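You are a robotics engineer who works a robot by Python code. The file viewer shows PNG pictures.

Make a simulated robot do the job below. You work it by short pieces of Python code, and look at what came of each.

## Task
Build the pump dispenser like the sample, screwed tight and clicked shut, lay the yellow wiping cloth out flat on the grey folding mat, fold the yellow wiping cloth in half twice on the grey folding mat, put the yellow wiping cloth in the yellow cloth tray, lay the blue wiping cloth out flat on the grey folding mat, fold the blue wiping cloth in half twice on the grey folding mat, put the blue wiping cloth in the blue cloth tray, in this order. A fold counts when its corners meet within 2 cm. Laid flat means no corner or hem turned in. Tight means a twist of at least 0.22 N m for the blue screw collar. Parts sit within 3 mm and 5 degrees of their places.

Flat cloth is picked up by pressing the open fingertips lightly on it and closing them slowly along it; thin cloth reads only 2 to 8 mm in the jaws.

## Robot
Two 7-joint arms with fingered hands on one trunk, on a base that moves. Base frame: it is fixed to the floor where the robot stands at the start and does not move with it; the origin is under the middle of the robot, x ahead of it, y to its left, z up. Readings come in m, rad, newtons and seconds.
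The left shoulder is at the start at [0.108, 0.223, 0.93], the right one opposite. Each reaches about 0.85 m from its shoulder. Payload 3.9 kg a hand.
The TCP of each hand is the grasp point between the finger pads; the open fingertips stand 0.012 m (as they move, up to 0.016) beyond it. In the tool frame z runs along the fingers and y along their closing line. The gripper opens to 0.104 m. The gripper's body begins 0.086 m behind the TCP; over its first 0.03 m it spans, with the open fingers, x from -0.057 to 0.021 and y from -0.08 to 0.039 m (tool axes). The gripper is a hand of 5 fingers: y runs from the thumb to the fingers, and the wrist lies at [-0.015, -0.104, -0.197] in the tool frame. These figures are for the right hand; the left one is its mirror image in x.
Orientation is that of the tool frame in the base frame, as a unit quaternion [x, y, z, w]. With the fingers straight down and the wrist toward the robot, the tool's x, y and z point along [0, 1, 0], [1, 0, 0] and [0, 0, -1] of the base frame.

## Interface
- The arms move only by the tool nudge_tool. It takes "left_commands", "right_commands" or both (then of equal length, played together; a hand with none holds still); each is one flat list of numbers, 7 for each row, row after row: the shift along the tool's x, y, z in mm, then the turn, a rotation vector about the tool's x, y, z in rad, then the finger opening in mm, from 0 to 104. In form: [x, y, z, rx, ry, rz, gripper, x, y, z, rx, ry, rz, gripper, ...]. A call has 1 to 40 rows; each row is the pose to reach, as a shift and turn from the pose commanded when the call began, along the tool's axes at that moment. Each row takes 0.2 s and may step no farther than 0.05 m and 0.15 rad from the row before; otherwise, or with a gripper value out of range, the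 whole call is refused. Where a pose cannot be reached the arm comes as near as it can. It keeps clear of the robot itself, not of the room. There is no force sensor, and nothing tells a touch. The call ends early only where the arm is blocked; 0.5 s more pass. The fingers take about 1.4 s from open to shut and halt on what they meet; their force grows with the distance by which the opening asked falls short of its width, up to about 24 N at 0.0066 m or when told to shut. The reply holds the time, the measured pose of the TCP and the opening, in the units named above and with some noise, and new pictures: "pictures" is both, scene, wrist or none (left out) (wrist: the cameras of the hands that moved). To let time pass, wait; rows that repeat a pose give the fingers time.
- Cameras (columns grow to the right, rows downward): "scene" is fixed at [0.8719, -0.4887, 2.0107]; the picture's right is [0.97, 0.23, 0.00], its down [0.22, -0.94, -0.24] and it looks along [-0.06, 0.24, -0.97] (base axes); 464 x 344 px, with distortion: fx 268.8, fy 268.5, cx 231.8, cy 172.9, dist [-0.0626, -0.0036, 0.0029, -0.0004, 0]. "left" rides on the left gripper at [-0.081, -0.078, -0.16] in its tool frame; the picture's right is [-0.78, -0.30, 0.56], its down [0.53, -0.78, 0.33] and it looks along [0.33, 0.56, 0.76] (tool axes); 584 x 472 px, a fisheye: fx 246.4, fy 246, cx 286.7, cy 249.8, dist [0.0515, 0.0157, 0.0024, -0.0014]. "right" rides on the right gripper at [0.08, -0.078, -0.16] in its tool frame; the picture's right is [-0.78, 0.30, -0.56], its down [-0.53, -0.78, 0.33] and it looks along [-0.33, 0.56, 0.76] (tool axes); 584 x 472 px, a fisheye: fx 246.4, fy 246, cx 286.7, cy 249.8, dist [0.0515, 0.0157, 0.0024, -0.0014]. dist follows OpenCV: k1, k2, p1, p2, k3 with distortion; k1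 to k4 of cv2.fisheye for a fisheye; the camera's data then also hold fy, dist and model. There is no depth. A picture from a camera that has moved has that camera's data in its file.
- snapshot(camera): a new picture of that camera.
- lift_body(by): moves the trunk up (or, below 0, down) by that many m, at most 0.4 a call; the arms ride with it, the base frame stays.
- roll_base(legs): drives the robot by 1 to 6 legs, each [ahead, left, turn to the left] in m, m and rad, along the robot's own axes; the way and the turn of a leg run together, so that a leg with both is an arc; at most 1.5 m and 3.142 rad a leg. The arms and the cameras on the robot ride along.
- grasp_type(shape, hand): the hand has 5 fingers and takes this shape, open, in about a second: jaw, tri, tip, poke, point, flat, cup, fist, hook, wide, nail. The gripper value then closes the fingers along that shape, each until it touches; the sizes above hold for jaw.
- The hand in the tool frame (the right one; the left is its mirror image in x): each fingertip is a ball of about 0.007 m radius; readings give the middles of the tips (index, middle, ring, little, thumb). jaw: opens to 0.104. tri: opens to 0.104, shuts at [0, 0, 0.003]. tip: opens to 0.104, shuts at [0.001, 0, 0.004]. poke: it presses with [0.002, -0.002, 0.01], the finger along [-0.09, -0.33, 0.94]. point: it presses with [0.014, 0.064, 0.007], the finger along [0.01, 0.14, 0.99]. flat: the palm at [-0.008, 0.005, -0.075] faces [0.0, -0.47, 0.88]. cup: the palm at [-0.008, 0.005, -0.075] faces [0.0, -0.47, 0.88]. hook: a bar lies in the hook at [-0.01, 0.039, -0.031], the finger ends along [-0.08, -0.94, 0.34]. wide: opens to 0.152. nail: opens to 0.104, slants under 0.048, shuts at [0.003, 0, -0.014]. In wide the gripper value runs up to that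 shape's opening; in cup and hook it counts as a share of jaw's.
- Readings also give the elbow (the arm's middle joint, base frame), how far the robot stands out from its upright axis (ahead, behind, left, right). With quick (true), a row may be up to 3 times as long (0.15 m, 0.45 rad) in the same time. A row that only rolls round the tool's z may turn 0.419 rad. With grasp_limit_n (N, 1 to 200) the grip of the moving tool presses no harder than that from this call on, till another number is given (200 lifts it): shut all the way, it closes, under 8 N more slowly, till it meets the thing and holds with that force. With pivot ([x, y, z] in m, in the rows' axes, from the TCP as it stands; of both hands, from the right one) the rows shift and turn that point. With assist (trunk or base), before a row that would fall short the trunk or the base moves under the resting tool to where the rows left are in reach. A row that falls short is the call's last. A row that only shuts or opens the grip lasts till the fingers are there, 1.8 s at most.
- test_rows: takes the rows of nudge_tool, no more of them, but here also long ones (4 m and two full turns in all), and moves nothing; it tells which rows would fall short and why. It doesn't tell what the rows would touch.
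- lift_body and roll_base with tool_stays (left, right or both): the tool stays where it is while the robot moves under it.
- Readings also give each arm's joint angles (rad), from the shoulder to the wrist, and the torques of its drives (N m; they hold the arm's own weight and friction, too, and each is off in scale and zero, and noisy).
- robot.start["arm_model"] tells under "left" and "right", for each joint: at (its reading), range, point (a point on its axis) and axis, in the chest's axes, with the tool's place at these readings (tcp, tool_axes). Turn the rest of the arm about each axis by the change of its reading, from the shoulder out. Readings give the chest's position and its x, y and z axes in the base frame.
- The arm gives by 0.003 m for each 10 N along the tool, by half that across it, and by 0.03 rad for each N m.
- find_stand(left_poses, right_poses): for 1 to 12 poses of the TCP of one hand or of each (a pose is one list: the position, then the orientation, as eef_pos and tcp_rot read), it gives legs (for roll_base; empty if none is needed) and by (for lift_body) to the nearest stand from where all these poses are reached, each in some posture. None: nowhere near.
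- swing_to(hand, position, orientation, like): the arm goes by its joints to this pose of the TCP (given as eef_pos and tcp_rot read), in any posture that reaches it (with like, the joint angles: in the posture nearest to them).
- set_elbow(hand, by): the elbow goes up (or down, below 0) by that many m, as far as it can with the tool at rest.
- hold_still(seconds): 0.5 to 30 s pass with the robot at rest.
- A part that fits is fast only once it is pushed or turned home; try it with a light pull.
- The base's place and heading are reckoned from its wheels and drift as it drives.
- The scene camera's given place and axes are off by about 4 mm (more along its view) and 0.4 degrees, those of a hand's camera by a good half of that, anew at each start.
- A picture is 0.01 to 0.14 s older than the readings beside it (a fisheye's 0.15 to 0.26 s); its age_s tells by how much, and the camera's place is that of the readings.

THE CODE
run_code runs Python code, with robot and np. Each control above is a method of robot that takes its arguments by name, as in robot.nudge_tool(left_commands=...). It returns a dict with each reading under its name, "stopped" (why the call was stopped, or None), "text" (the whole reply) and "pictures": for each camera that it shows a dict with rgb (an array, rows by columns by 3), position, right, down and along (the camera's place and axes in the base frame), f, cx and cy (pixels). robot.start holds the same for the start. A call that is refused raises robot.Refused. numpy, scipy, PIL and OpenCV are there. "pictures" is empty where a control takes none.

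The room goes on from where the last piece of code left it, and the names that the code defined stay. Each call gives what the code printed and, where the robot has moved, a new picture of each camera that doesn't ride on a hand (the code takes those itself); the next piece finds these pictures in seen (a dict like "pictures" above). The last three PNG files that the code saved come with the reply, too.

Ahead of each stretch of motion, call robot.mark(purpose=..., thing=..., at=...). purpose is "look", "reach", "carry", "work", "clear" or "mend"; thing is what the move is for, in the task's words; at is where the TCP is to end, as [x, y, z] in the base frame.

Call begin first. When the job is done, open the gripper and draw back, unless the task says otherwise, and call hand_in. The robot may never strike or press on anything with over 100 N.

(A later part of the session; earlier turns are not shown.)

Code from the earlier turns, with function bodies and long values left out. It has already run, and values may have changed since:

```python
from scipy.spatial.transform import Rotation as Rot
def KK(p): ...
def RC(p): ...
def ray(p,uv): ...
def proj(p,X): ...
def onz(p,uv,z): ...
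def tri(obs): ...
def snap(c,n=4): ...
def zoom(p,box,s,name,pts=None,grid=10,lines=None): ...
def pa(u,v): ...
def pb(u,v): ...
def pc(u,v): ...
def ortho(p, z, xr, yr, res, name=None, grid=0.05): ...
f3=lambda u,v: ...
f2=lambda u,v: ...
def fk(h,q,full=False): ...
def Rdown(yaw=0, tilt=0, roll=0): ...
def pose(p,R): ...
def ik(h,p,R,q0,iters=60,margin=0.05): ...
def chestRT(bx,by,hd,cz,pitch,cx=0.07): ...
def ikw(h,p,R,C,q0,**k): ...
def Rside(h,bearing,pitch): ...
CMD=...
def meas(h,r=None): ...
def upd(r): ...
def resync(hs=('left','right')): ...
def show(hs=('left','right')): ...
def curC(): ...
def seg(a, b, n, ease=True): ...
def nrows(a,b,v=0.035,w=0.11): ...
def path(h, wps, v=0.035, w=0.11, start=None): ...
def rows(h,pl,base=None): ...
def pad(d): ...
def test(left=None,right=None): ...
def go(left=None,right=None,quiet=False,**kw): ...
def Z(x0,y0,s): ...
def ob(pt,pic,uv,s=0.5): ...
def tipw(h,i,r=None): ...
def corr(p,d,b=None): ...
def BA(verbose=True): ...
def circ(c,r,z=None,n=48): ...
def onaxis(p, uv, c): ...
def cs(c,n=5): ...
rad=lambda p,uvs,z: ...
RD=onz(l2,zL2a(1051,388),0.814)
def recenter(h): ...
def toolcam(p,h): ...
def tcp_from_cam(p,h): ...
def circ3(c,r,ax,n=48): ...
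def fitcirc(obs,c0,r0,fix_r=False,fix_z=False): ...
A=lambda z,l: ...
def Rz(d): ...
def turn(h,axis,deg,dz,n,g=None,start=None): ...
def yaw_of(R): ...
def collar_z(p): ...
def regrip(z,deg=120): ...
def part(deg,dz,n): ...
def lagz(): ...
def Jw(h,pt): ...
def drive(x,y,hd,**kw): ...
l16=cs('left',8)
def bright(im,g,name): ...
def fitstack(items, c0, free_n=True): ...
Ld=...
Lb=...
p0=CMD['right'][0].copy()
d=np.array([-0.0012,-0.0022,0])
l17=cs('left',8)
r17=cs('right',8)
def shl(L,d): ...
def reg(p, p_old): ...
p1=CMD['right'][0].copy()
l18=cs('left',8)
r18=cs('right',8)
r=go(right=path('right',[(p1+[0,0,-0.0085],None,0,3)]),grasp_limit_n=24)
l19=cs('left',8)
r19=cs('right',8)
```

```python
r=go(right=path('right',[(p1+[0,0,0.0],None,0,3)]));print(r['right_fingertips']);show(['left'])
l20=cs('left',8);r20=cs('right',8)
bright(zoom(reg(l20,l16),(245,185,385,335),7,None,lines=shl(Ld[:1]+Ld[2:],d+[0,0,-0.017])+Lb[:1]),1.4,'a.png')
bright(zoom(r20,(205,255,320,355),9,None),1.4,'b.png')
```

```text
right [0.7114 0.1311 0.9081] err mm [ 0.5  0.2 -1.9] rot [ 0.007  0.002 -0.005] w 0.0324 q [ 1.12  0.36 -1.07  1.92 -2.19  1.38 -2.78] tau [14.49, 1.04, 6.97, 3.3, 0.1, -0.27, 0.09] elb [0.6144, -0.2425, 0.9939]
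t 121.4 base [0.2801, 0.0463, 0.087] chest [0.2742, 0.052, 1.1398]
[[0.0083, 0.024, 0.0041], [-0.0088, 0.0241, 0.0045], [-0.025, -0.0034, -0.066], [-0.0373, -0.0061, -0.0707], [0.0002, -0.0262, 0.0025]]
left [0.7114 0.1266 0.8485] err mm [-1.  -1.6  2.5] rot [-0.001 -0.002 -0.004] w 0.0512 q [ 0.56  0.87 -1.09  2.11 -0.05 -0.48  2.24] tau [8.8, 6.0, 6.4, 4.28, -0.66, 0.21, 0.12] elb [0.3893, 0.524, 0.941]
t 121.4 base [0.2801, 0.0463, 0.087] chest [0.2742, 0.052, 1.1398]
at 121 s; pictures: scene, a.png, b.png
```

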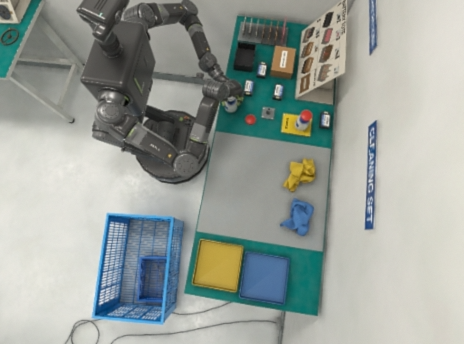

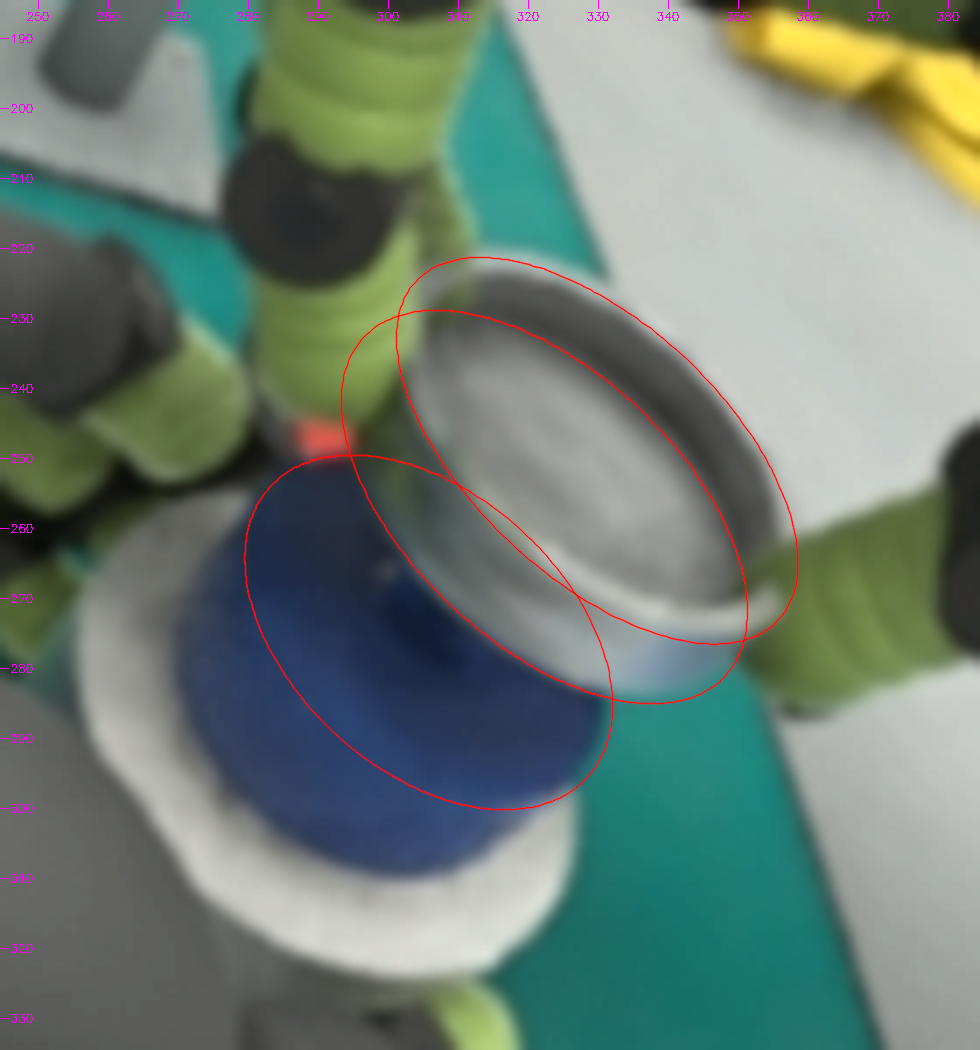

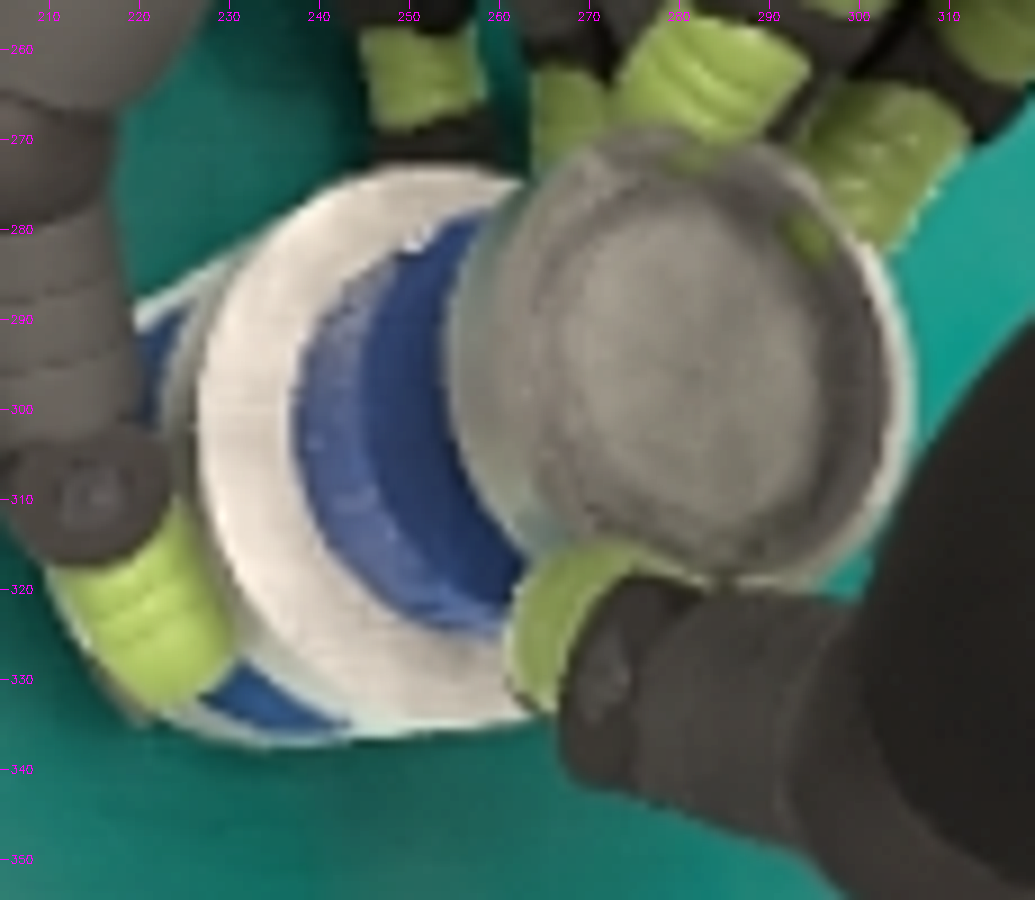

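```python
RD2=np.array([RD[0]-0.005,RD[1]+0.002,0.808])
robot.mark(purpose='reach',thing='red lid',at=[float(RD2[0]),float(RD2[1]),0.815])
p0=CMD['right'][0].copy()
r=go(right=path('right',[(p0+[0,0,-0.002],None,0,1),(None,None,58,1),(p0+[0,0,0.028],None,62,2),([0.79,0.095,0.92],Rdown(55),66,3),([RD2[0],RD2[1],0.875],Rdown(50),66,2),([RD2[0],RD2[1],0.84],None,66,2)]))
r21=cs('right');l21=cs('left')
zoom(r21,(210,245,340,365),8,'a.png',lines=[circ(RD2,.025,.81),circ(RD2,.025,.803)])
bright(zoom(reg(l21,l16),(245,185,385,335),7,None,lines=shl(Ld[:1]+Ld[2:],d+[0,0,-0.017])+Lb[:1]+[circ(RD2,.025,.81)]),1.1,'b.png')
```

```text
right [0.814  0.0846 0.8384] err mm [-1.  -0.3 -1.6] rot [0.002 0.006 0.002] w 0.0651 q [ 1.09  0.42 -1.11  1.6  -2.21  1.14 -2.91] tau [16.53, 0.58, 7.33, 3.27, -0.08, -0.76, 0.07] elb [0.6024, -0.2617, 0.9862]
t 125.3 base [0.2801, 0.0463, 0.087] chest [0.2738, 0.0521, 1.1403]
at 125 s; pictures: scene, a.png, b.png
```

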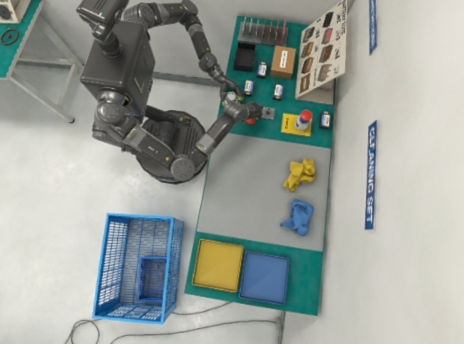

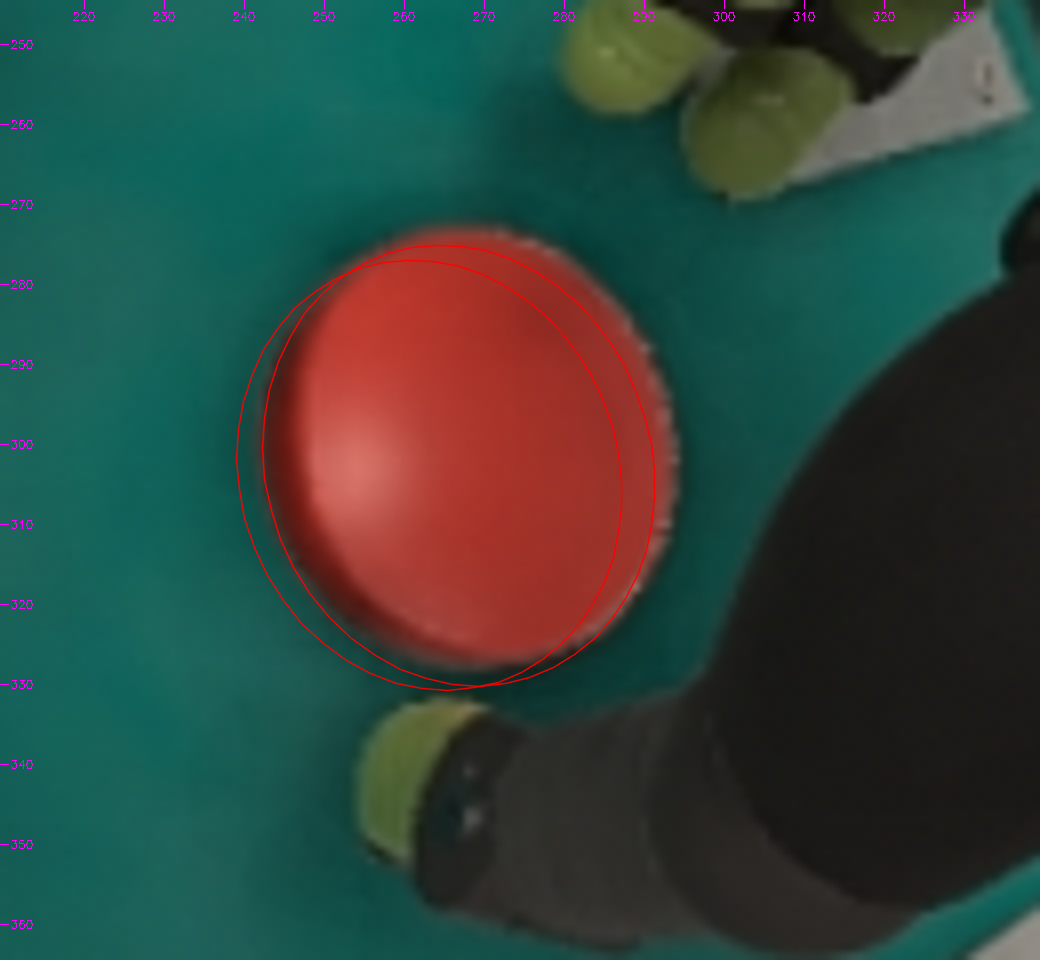

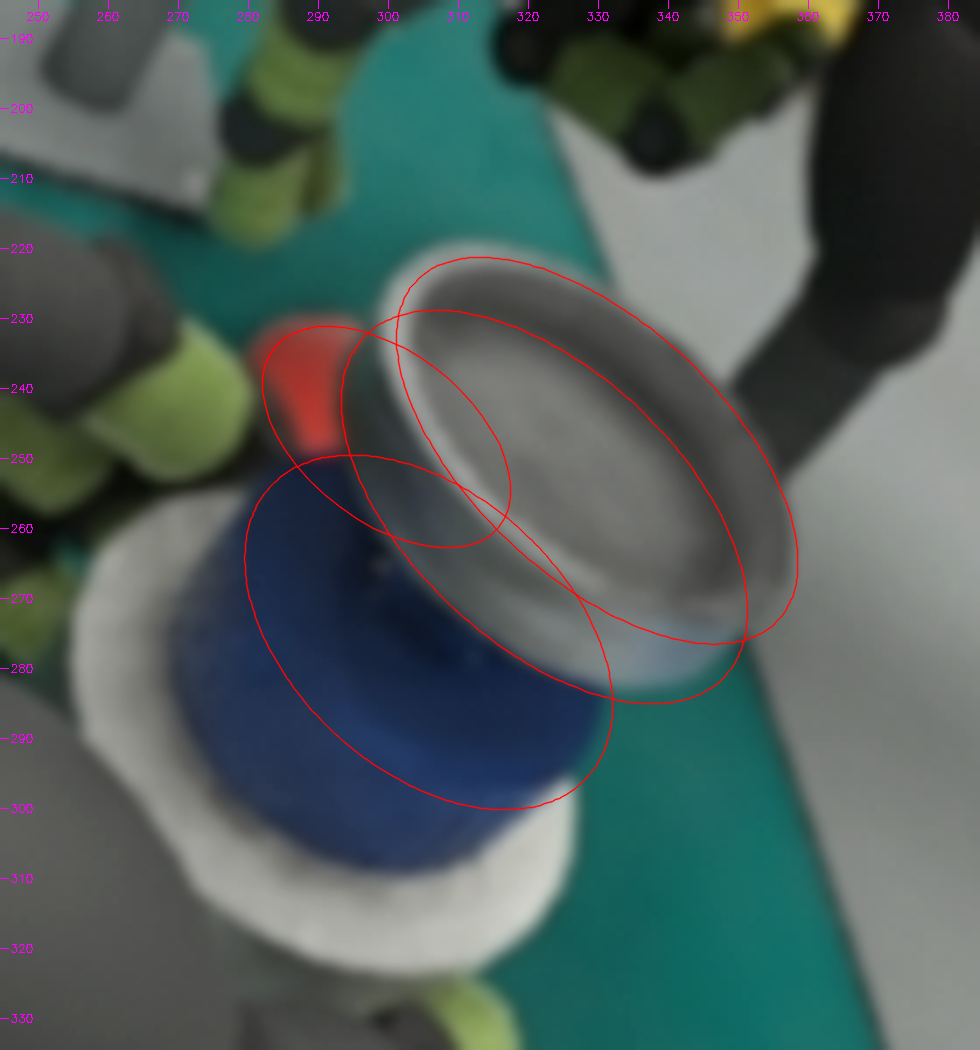

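```python
zc=Z(210,245,8)
fb=fitcirc([(r21,A(zc,[(260,440),(290,320),(295,555),(370,635)]))],[0.818,0.086,0.8035],0.025,fix_r=True,fix_z=True);print(fb)
ft=fitcirc([(r21,A(zc,[(460,226),(570,262),(650,360),(681,470),(650,580),(560,648)]))],[0.818,0.086,0.809],0.025,fix_r=True,fix_z=True);print(ft)
tc=(tcp_from_cam(r21,'right')[0]);print(tc)
c=(fb[0][:2]+ft[0][:2])/2
p0=CMD['right'][0].copy();tgt=np.r_[p0[:2]+(c-tc[:2]),0.8155];print(tgt)
r=go(right=path('right',[(tgt+[0,0,0.008],None,62,2),(tgt,None,62,3)]));print(r['right_fingertips'])
r22=cs('right')
zoom(r22,(220,240,340,360),8,'a.png',lines=[circ(np.r_[c,0],.025,.809),circ(np.r_[c,0],.025,.803)],pts=[tipw('right',i) for i in (0,1,4)])
```

```text
(array([0.8184, 0.087 , 0.8035, 0.025 ]), np.float64(0.05))
(array([0.8199, 0.0865, 0.809 , 0.025 ]), np.float64(0.31))
[0.8137 0.0852 0.8385]
[0.8205 0.0864 0.8155]
right [0.8197 0.087  0.8143] err mm [-0.8  0.6 -1.2] rot [0.002 0.006 0.   ] w 0.0621 q [ 1.11  0.42 -1.19  1.54 -2.2   1.05 -2.9 ] tau [15.8, 0.42, 7.23, 3.23, -0.11, -0.8, 0.03] elb [0.6099, -0.2605, 0.985]
t 126.6 base [0.2801, 0.0463, 0.087] chest [0.274, 0.0521, 1.1399]
[[0.0088, 0.0376, 0.0034], [-0.0087, 0.0385, 0.0046], [-0.0256, -0.0073, -0.0561], [-0.0354, -0.0076, -0.0618], [0.0, -0.0388, 0.0028]]
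at 127 s; pictures: scene, a.png
```

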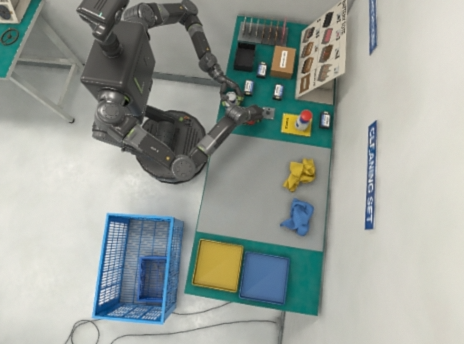

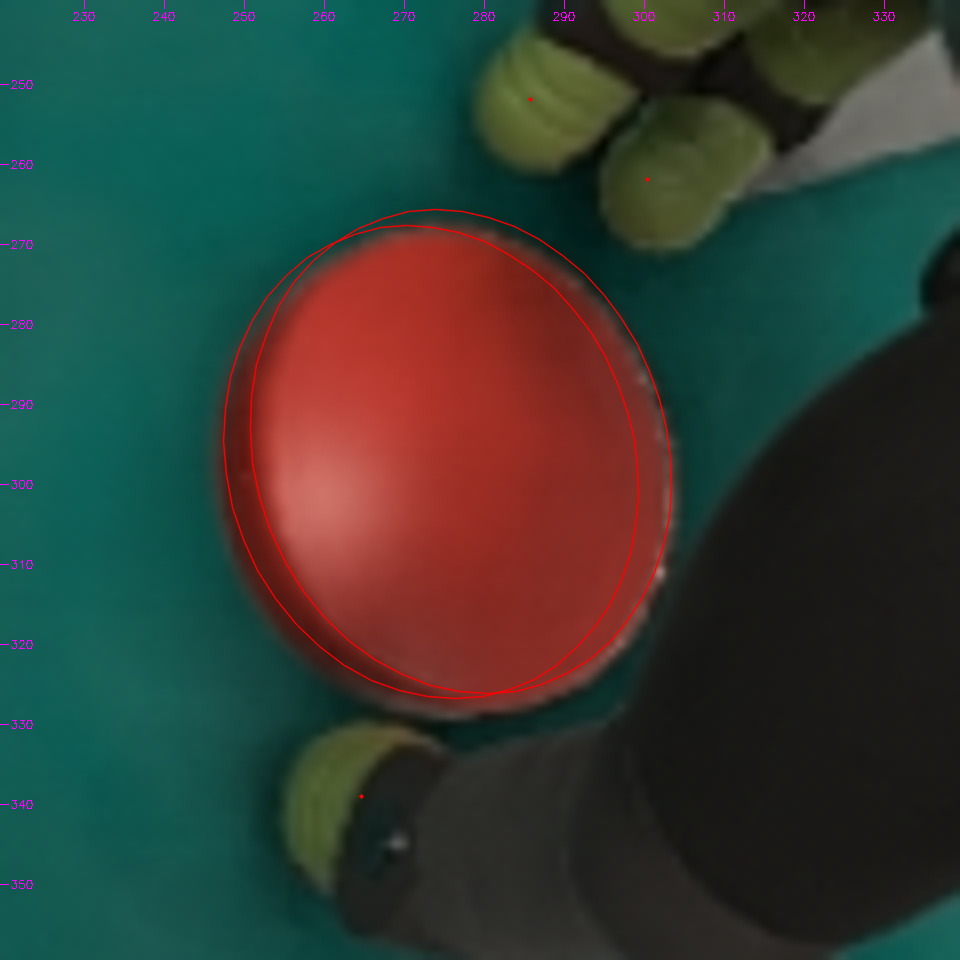

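```python
p0=CMD['right'][0].copy()
r=go(right=path('right',[(p0+[-0.0006,-0.0008,-0.0015],None,58,1),(None,None,0,1)]),grasp_limit_n=10);print(r['right_fingertips'])
if 0.038<r['right_width']<0.054:
    robot.mark(purpose='carry',thing='red lid',at=[0.711,0.133,0.912])
    p0=CMD['right'][0].copy()
    r=go(right=path('right',[(p0+[0,0,0.015],None,0,2)]));print(r['right_fingertips'])
r23=cs('right')
zoom(r23,(220,240,340,360),8,'a.png')
```

```text
right [0.8201 0.0847 0.8115] err mm [ 0.2 -0.9 -2.5] rot [0.003 0.008 0.   ] w 0.0434 q [ 1.1   0.42 -1.19  1.54 -2.2   1.05 -2.9 ] tau [16.62, 0.88, 6.94, 3.14, -0.05, -0.62, 0.11] elb [0.6072, -0.2628, 0.9871]
t 128.3 base [0.2801, 0.0463, 0.087] chest [0.2739, 0.0521, 1.1399]
[[0.009, 0.0278, 0.003], [-0.0094, 0.0274, 0.0044], [-0.0244, -0.0071, -0.0598], [-0.0358, -0.0069, -0.0661], [0.0004, -0.0301, 0.0037]]
right [0.8181 0.0835 0.8276] err mm [-1.8 -2.1 -1.4] rot [0.003 0.008 0.   ] w 0.0271 q [ 1.13  0.43 -1.19  1.56 -2.18  1.08 -2.89] tau [16.77, 1.06, 7.46, 3.01, -0.05, -0.79, 0.07] elb [0.6105, -0.2661, 0.9928]
t 129.3 base [0.2801, 0.0463, 0.087] chest [0.274, 0.052, 1.1399]
[[0.0081, 0.0162, 0.003], [-0.0087, 0.0165, 0.0025], [-0.0248, -0.0054, -0.0643], [-0.0369, -0.0063, -0.0692], [0.0009, -0.0119, 0.0007]]
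at 130 s; pictures: scene, a.png
```

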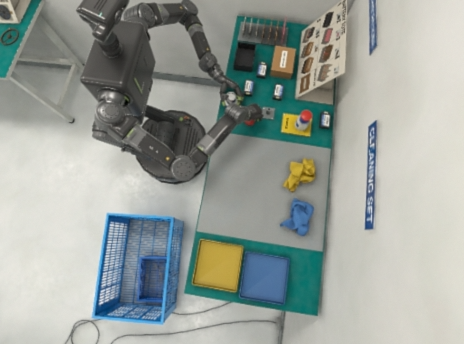

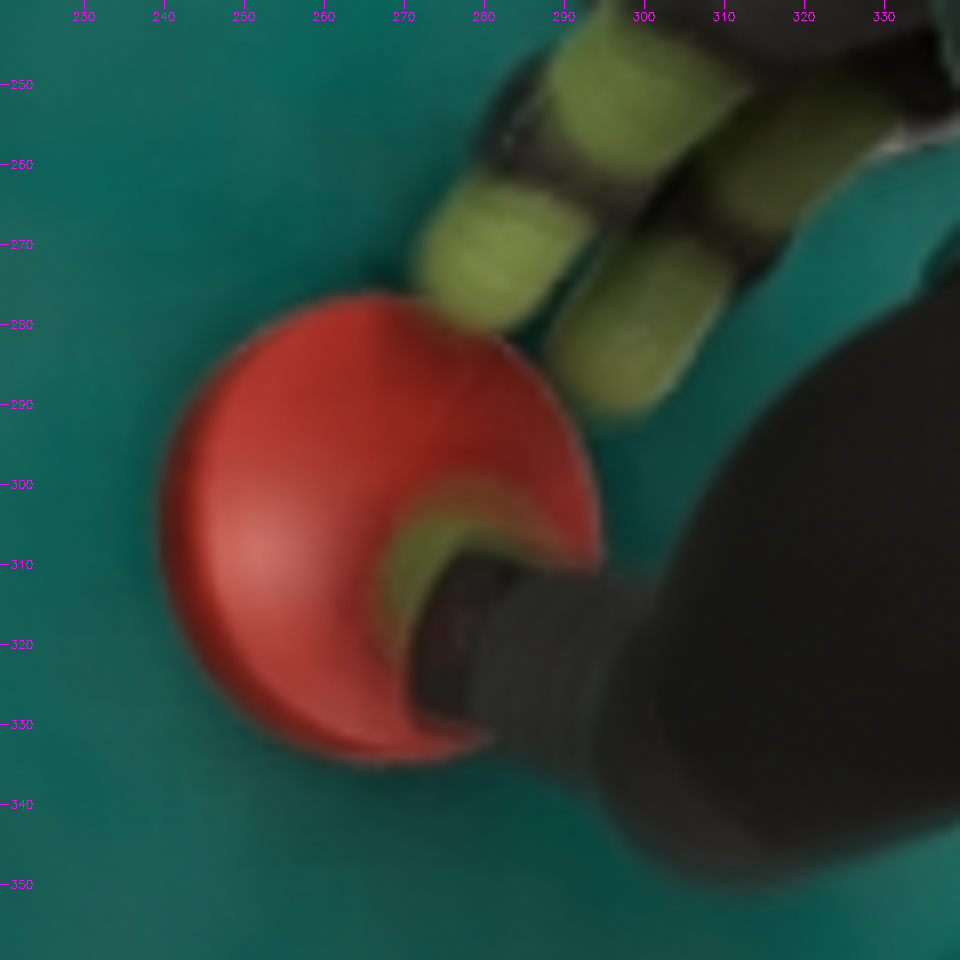

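```python
robot.mark(purpose='mend',thing='red lid',at=[0.82,0.085,0.81])
zc=Z(220,240,8)
fb=fitcirc([(r23,A(zc,[(158,520),(185,400),(185,640),(270,735)]))],[0.818,0.086,0.8015],0.025,fix_r=True,fix_z=True);print(fb)
ft=fitcirc([(r23,A(zc,[(370,291),(540,380),(595,490),(604,550)]))],[0.818,0.086,0.808],0.025,fix_r=True,fix_z=True);print(ft, tcp_from_cam(r23,'right')[0])
p0=CMD['right'][0].copy()
r=go(right=path('right',[(None,None,62,1),([p0[0],p0[1],0.816],None,62,2),([p0[0],p0[1],0.8105],None,62,3)]));print(r['right_fingertips'])
r24=cs('right');print(tcp_from_cam(r24,'right')[0])
zoom(r24,(220,240,340,360),8,'a.png')
```

```text
(array([0.8145, 0.0803, 0.8015, 0.025 ]), np.float64(0.17))
(array([0.8155, 0.0804, 0.808 , 0.025 ]), np.float64(0.22)) [0.819  0.0837 0.826 ]
right [0.8194 0.0858 0.811 ] err mm [-0.5  0.2  0.5] rot [0.003 0.003 0.   ] w 0.062 q [ 1.1   0.42 -1.2   1.54 -2.2   1.04 -2.9 ] tau [14.01, 0.36, 5.63, 2.47, -0.11, -0.48, 0.07] elb [0.6051, -0.2621, 0.9856]
t 132.2 base [0.2801, 0.0463, 0.087] chest [0.2737, 0.0521, 1.14]
[[0.0085, 0.0378, 0.0038], [-0.0093, 0.0368, 0.0042], [-0.0248, -0.0073, -0.055], [-0.0359, -0.0093, -0.0613], [0.0004, -0.0387, 0.0027]]
[0.82   0.0848 0.8104]
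at 132 s; pictures: scene, a.png
```

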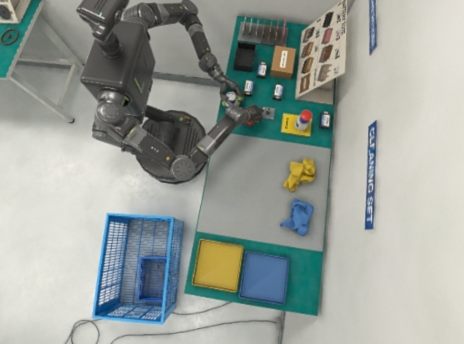

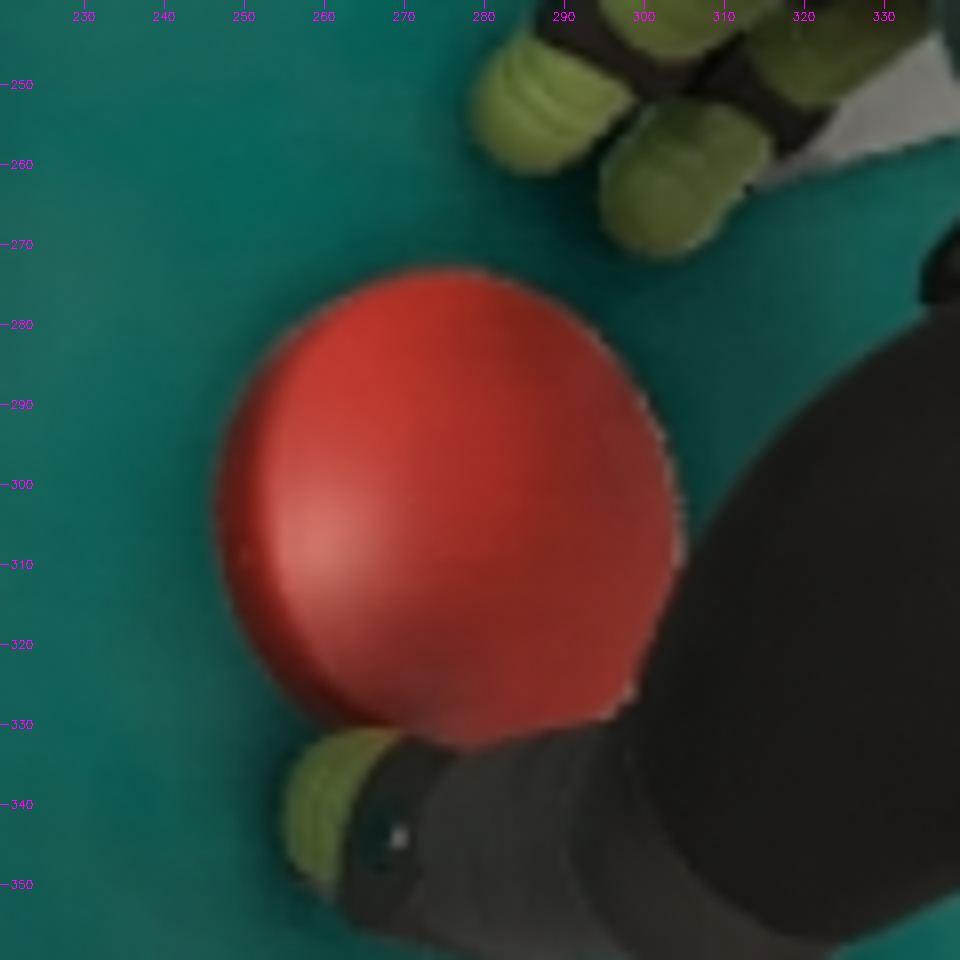

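```python
p0,R0_,_=CMD['right']
Rt=R0_@Rot.from_rotvec([-0.036,0,0]).as_matrix()
r=go(right=path('right',[(p0+R0_@[0,-0.003,0]+[0,0,-0.0005],Rt,60,2),(None,None,0,1)]),grasp_limit_n=5);print(r['right_fingertips'])
r25=cs('right');zoom(r25,(220,240,340,360),8,'a.png')
```

```text
right [0.8177 0.0816 0.8118] err mm [-0.2 -1.7  1.8] rot [-0.007  0.005  0.   ] w 0.0424 q [ 1.09  0.44 -1.2   1.57 -2.22  1.02 -2.89] tau [13.32, 1.87, 5.35, 2.5, -0.31, -0.6, 0.02] elb [0.6029, -0.2715, 0.9852]
t 134.1 base [0.2801, 0.0463, 0.087] chest [0.2736, 0.0517, 1.1397]
[[0.0089, 0.023, 0.0039], [-0.0091, 0.0239, 0.004], [-0.025, -0.0065, -0.0565], [-0.0358, -0.0075, -0.0647], [0.0, -0.0356, 0.0031]]
at 134 s; pictures: scene, a.png
```

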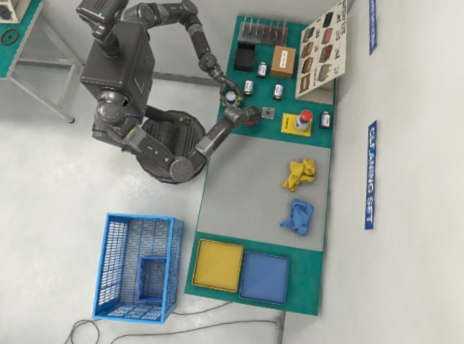

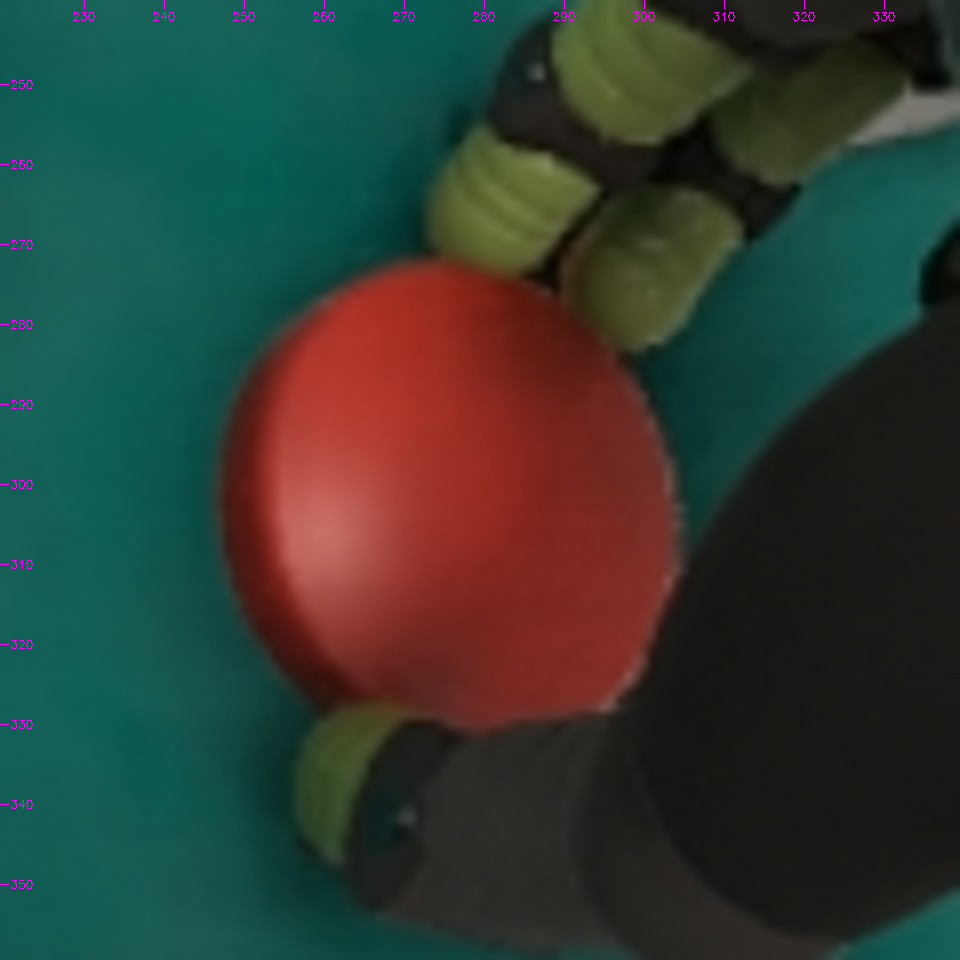

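```python
p0=CMD['right'][0].copy()
r=go(right=path('right',[(p0+[0,0,0.004],None,0,2),(p0+[0,0,0.016],None,0,2)]));print(r['right_fingertips'])
r26=cs('right');zoom(r26,(220,240,340,360),8,'a.png')
```

```text
right [0.8188 0.0834 0.8251] err mm [ 0.9  0.1 -0.9] rot [-0.002 -0.001  0.002] w 0.0414 q [ 1.1   0.45 -1.19  1.6  -2.21  1.03 -2.88] tau [16.59, 0.86, 7.51, 2.92, -0.03, -0.69, 0.03] elb [0.6043, -0.2739, 0.9876]
t 135.3 base [0.2801, 0.0463, 0.087] chest [0.2733, 0.0524, 1.1404]
[[0.0089, 0.023, 0.0039], [-0.0091, 0.0239, 0.004], [-0.0247, -0.0056, -0.0635], [-0.0365, -0.0061, -0.0691], [0.0004, -0.0349, 0.0029]]
at 135 s; pictures: scene, a.png
```

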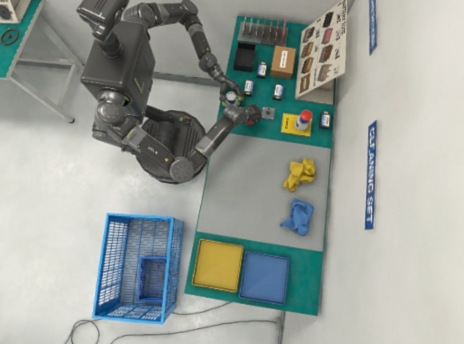

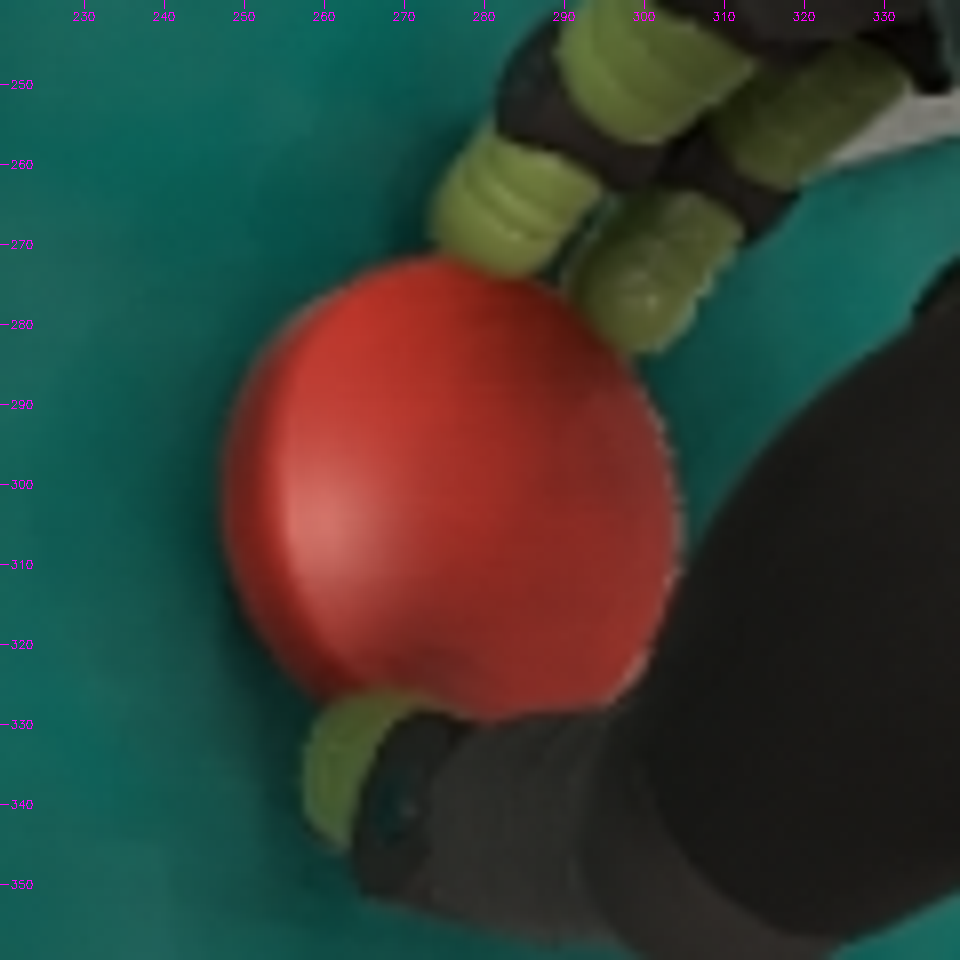

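```python
robot.mark(purpose='carry',thing='red lid',at=[0.713,0.137,0.912])
p0,R0_,_=CMD['right'];Rn=Rz(8)@R0_
tg=np.array([0.7115,0.1335,0.9235])-np.r_[(Rn@[0,-0.005,0.008])[:2],0]
r=go(right=path('right',[([0.805,0.09,0.90],None,0,3),([0.775,0.108,0.928],Rz(3)@R0_,0,2),(tg,Rn,0,4)]));print(r['right_fingertips'])
l27=cs('left',8);r27=cs('right',8)
bright(zoom(l27,(255,185,395,325),7,None),1.3,'a.png')
bright(zoom(r27,(205,255,320,355),9,None),1.3,'b.png')
```

```text
right [0.7139 0.1384 0.9201] err mm [-0.1  0.9 -3.4] rot [-0.002  0.003  0.004] w 0.0414 q [ 1.24  0.39 -1.18  1.92 -2.16  1.29 -2.67] tau [15.49, 0.81, 7.57, 2.07, -0.2, -0.79, 0.03] elb [0.6261, -0.253, 1.0243]
t 137.6 base [0.2801, 0.0463, 0.087] chest [0.2731, 0.0527, 1.1405]
[[0.0089, 0.023, 0.0039], [-0.0091, 0.0239, 0.004], [-0.0247, -0.0056, -0.0635], [-0.0374, -0.0058, -0.0696], [0.0004, -0.0349, 0.0029]]
at 138 s; pictures: scene, a.png, b.png
```

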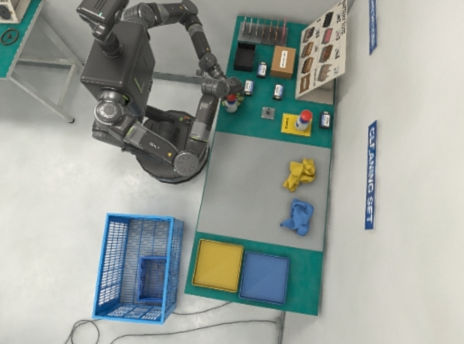

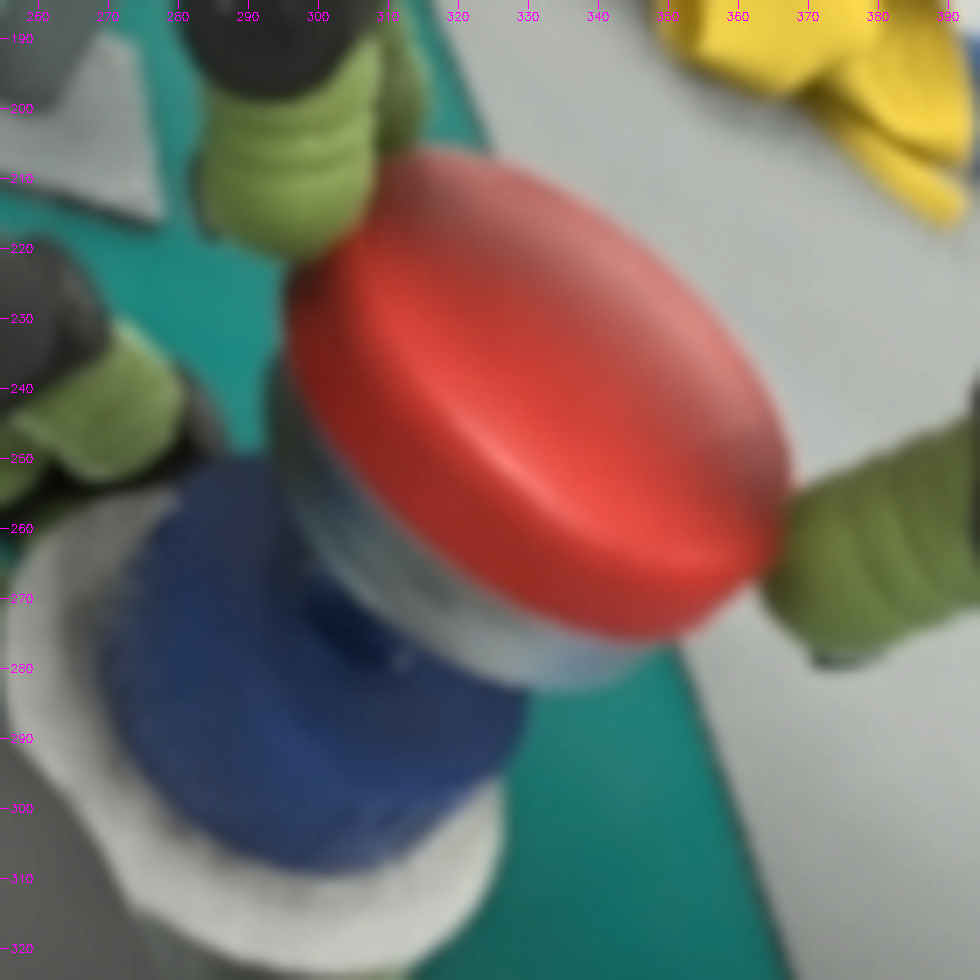

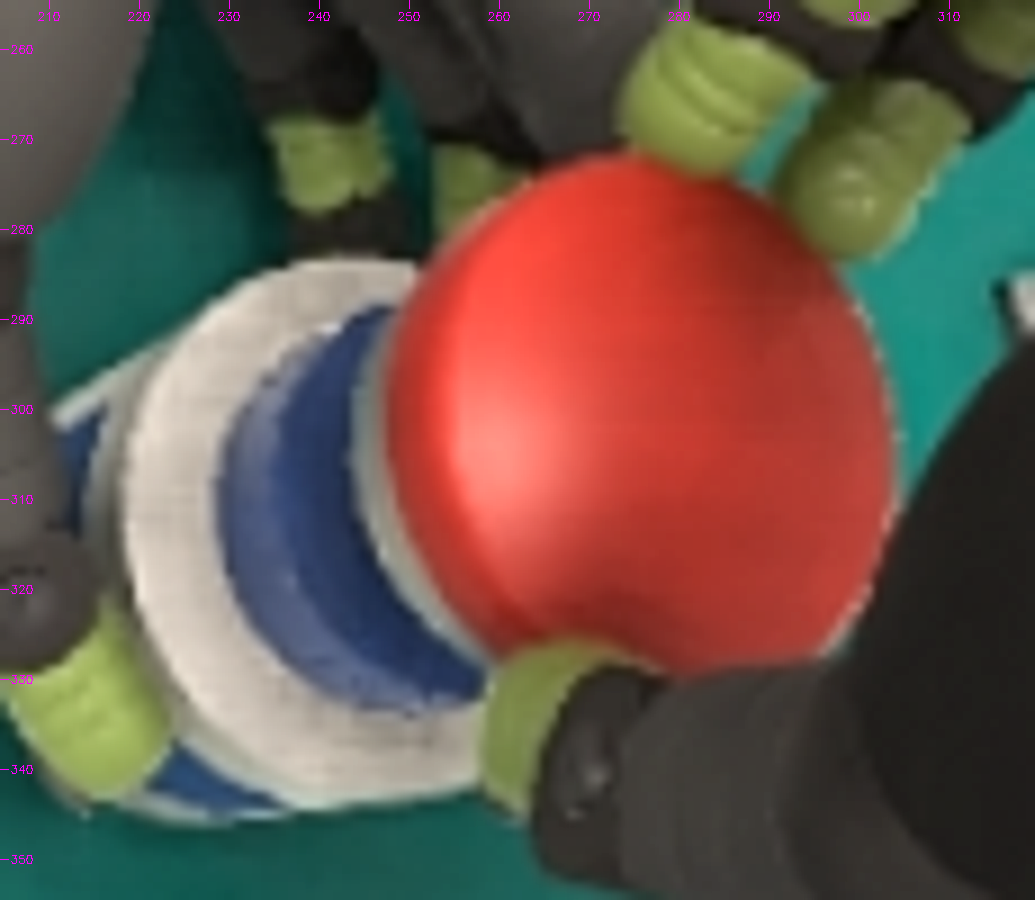

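```python
za=Z(255,185,7);zb=Z(205,255,9)
xl,Ll=fitstack([(.0248,0,[(l27,A(za,[(283,310),(305,400),(400,510),(520,605),(630,642),(700,630)])),(r27,A(zb,[(385,420),(400,310),(410,540),(480,640)]))]),
 (.0248,.0065,[(l27,A(za,[(430,146),(520,163),(760,385),(793,470)])),(r27,A(zb,[(620,153),(770,205),(865,320),(898,470),(860,610)]))])],[0.711,0.133,0.909])
xe,Le=fitstack([(.0225,0,[(l27,A(za,[(263,400),(285,495),(370,595),(480,672),(570,692),(640,672)])),(r27,A(zb,[(350,430),(365,345),(370,540),(420,620),(475,662)]))]),
 (.021,-.037,[(l27,A(za,[(97,660),(135,775),(230,858),(330,877),(420,840)])),(r27,A(zb,[(214,500),(245,395),(245,610),(320,690),(410,715)]))]),
 (.0304,-.0387,[(l27,A(za,[(0,630),(45,535),(140,910),(250,965),(350,973),(450,930),(505,820)])),(r27,A(zb,[(124,500),(170,360),(260,278),(350,257),(160,670),(250,775),(350,806)]))])],[0.711,0.133,0.8985],False)
bright(zoom(l27,(255,185,395,325),7,None,lines=Ll+Le),1.3,'a.png')
bright(zoom(r27,(205,255,320,355),9,None,lines=Ll+Le),1.3,'b.png')
```

```text
c [0.7132 0.134  0.9091] tilt deg [-1.3455 -0.1113] r [0.0253 0.025 ] dz [0.     0.0066] rms 0.42
c [0.7116 0.1332 0.8992] tilt deg [-0.0004  0.0026] r [0.0225 0.0209 0.0303] dz [-0.     -0.0371 -0.0394] rms 0.68
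at 138 s; pictures: a.png, b.png
```

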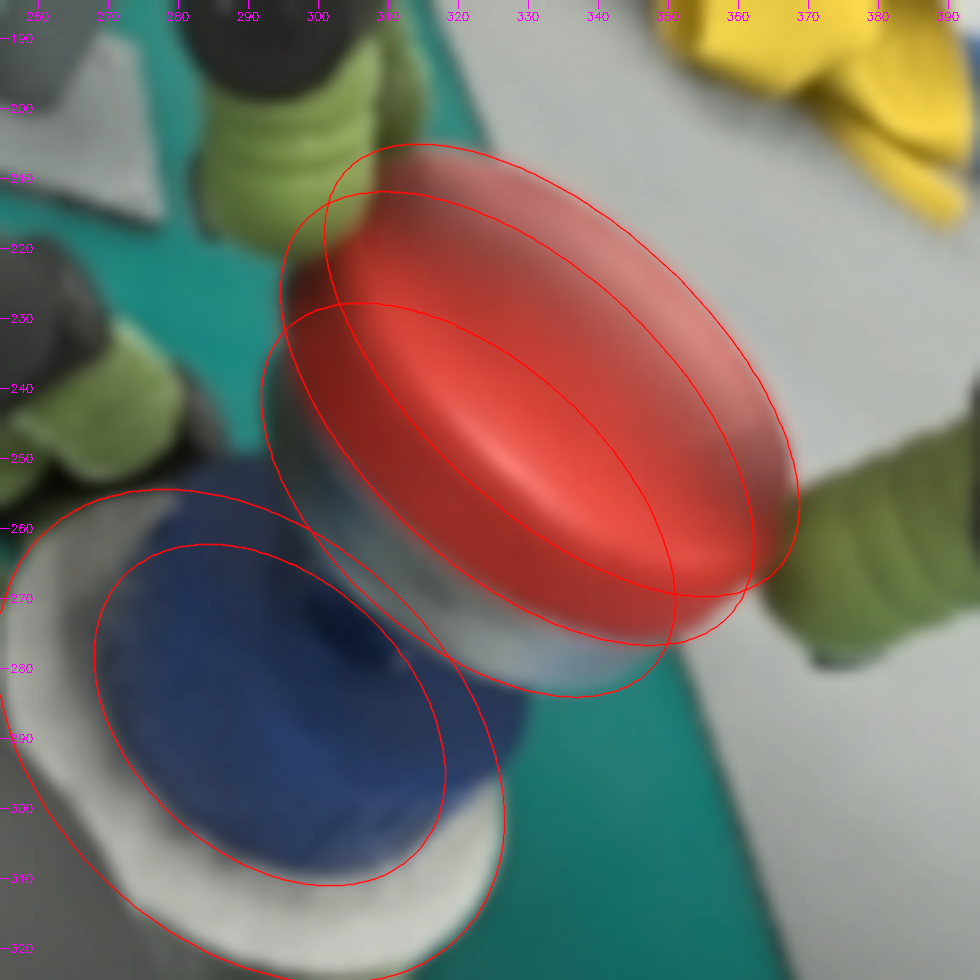

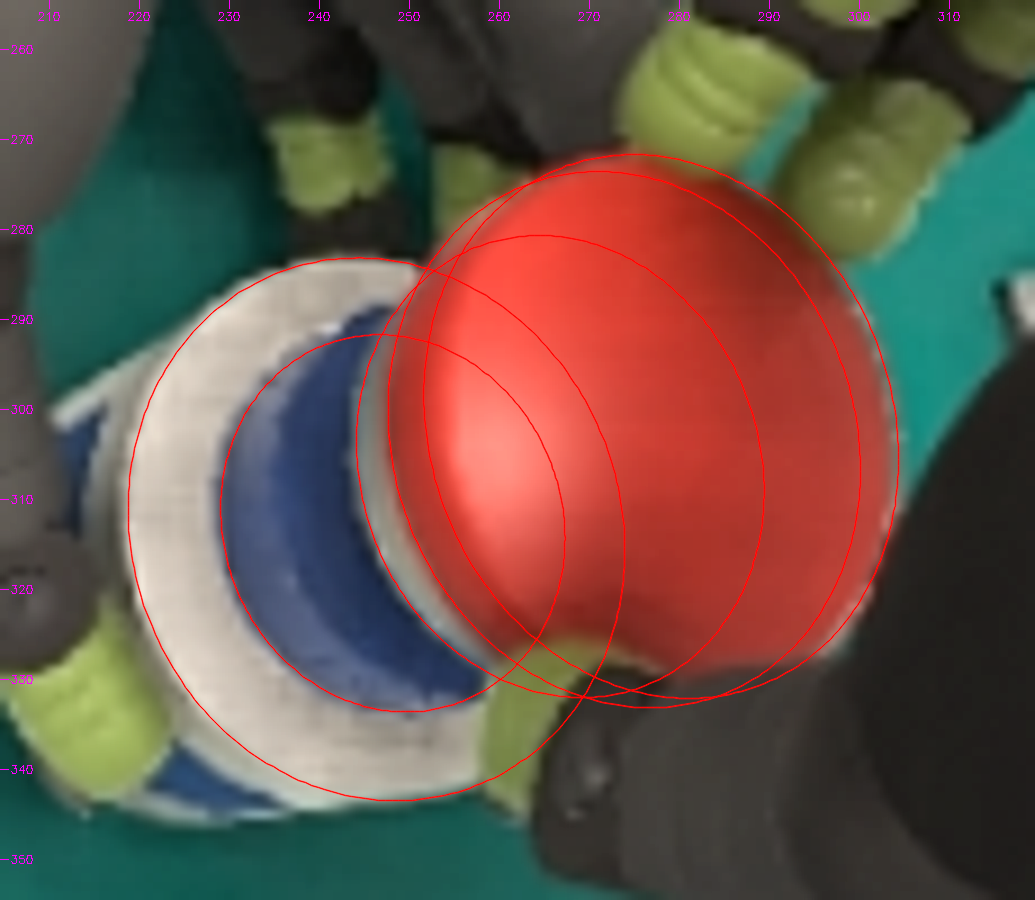

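```python
robot.mark(purpose='work',thing='red lid clicked onto the dish',at=[0.712,0.137,0.912])
p0,R0_,_=CMD['right'];dl=np.array([-0.0014,-0.0008,0]);Rn=Rot.from_euler('y',1.0,degrees=True).as_matrix()@R0_
r=go(right=path('right',[(p0+dl+[0,0,-0.001],Rn,0,1),(p0+dl+[0,0,-0.008],None,0,4)]));print(r['right_fingertips'])
l28=cs('left',8);r28=cs('right',8)
LT=[circ(xe,.0253,xe[2]+.0025)]
bright(zoom(reg(l28,l27),(255,185,395,325),7,None,lines=LT+Le[:2]),1.3,'a.png')
bright(zoom(r28,(205,255,320,355),9,None),1.3,'b.png')
```

```text
right [0.7131 0.1372 0.9147] err mm [ 0.5  0.5 -0.8] rot [-0.002 -0.     0.001] w 0.0411 q [ 1.23  0.39 -1.19  1.92 -2.16  1.28 -2.67] tau [14.02, 1.43, 6.25, 1.85, -0.15, -0.32, 0.02] elb [0.6258, -0.254, 1.0204]
t 138.9 base [0.2801, 0.0463, 0.087] chest [0.273, 0.0526, 1.1405]
[[0.0094, 0.0238, 0.004], [-0.0093, 0.0249, 0.0038], [-0.0247, -0.0056, -0.0635], [-0.0374, -0.0058, -0.0696], [0.0006, -0.0343, 0.003]]
at 139 s; pictures: scene, a.png, b.png
```

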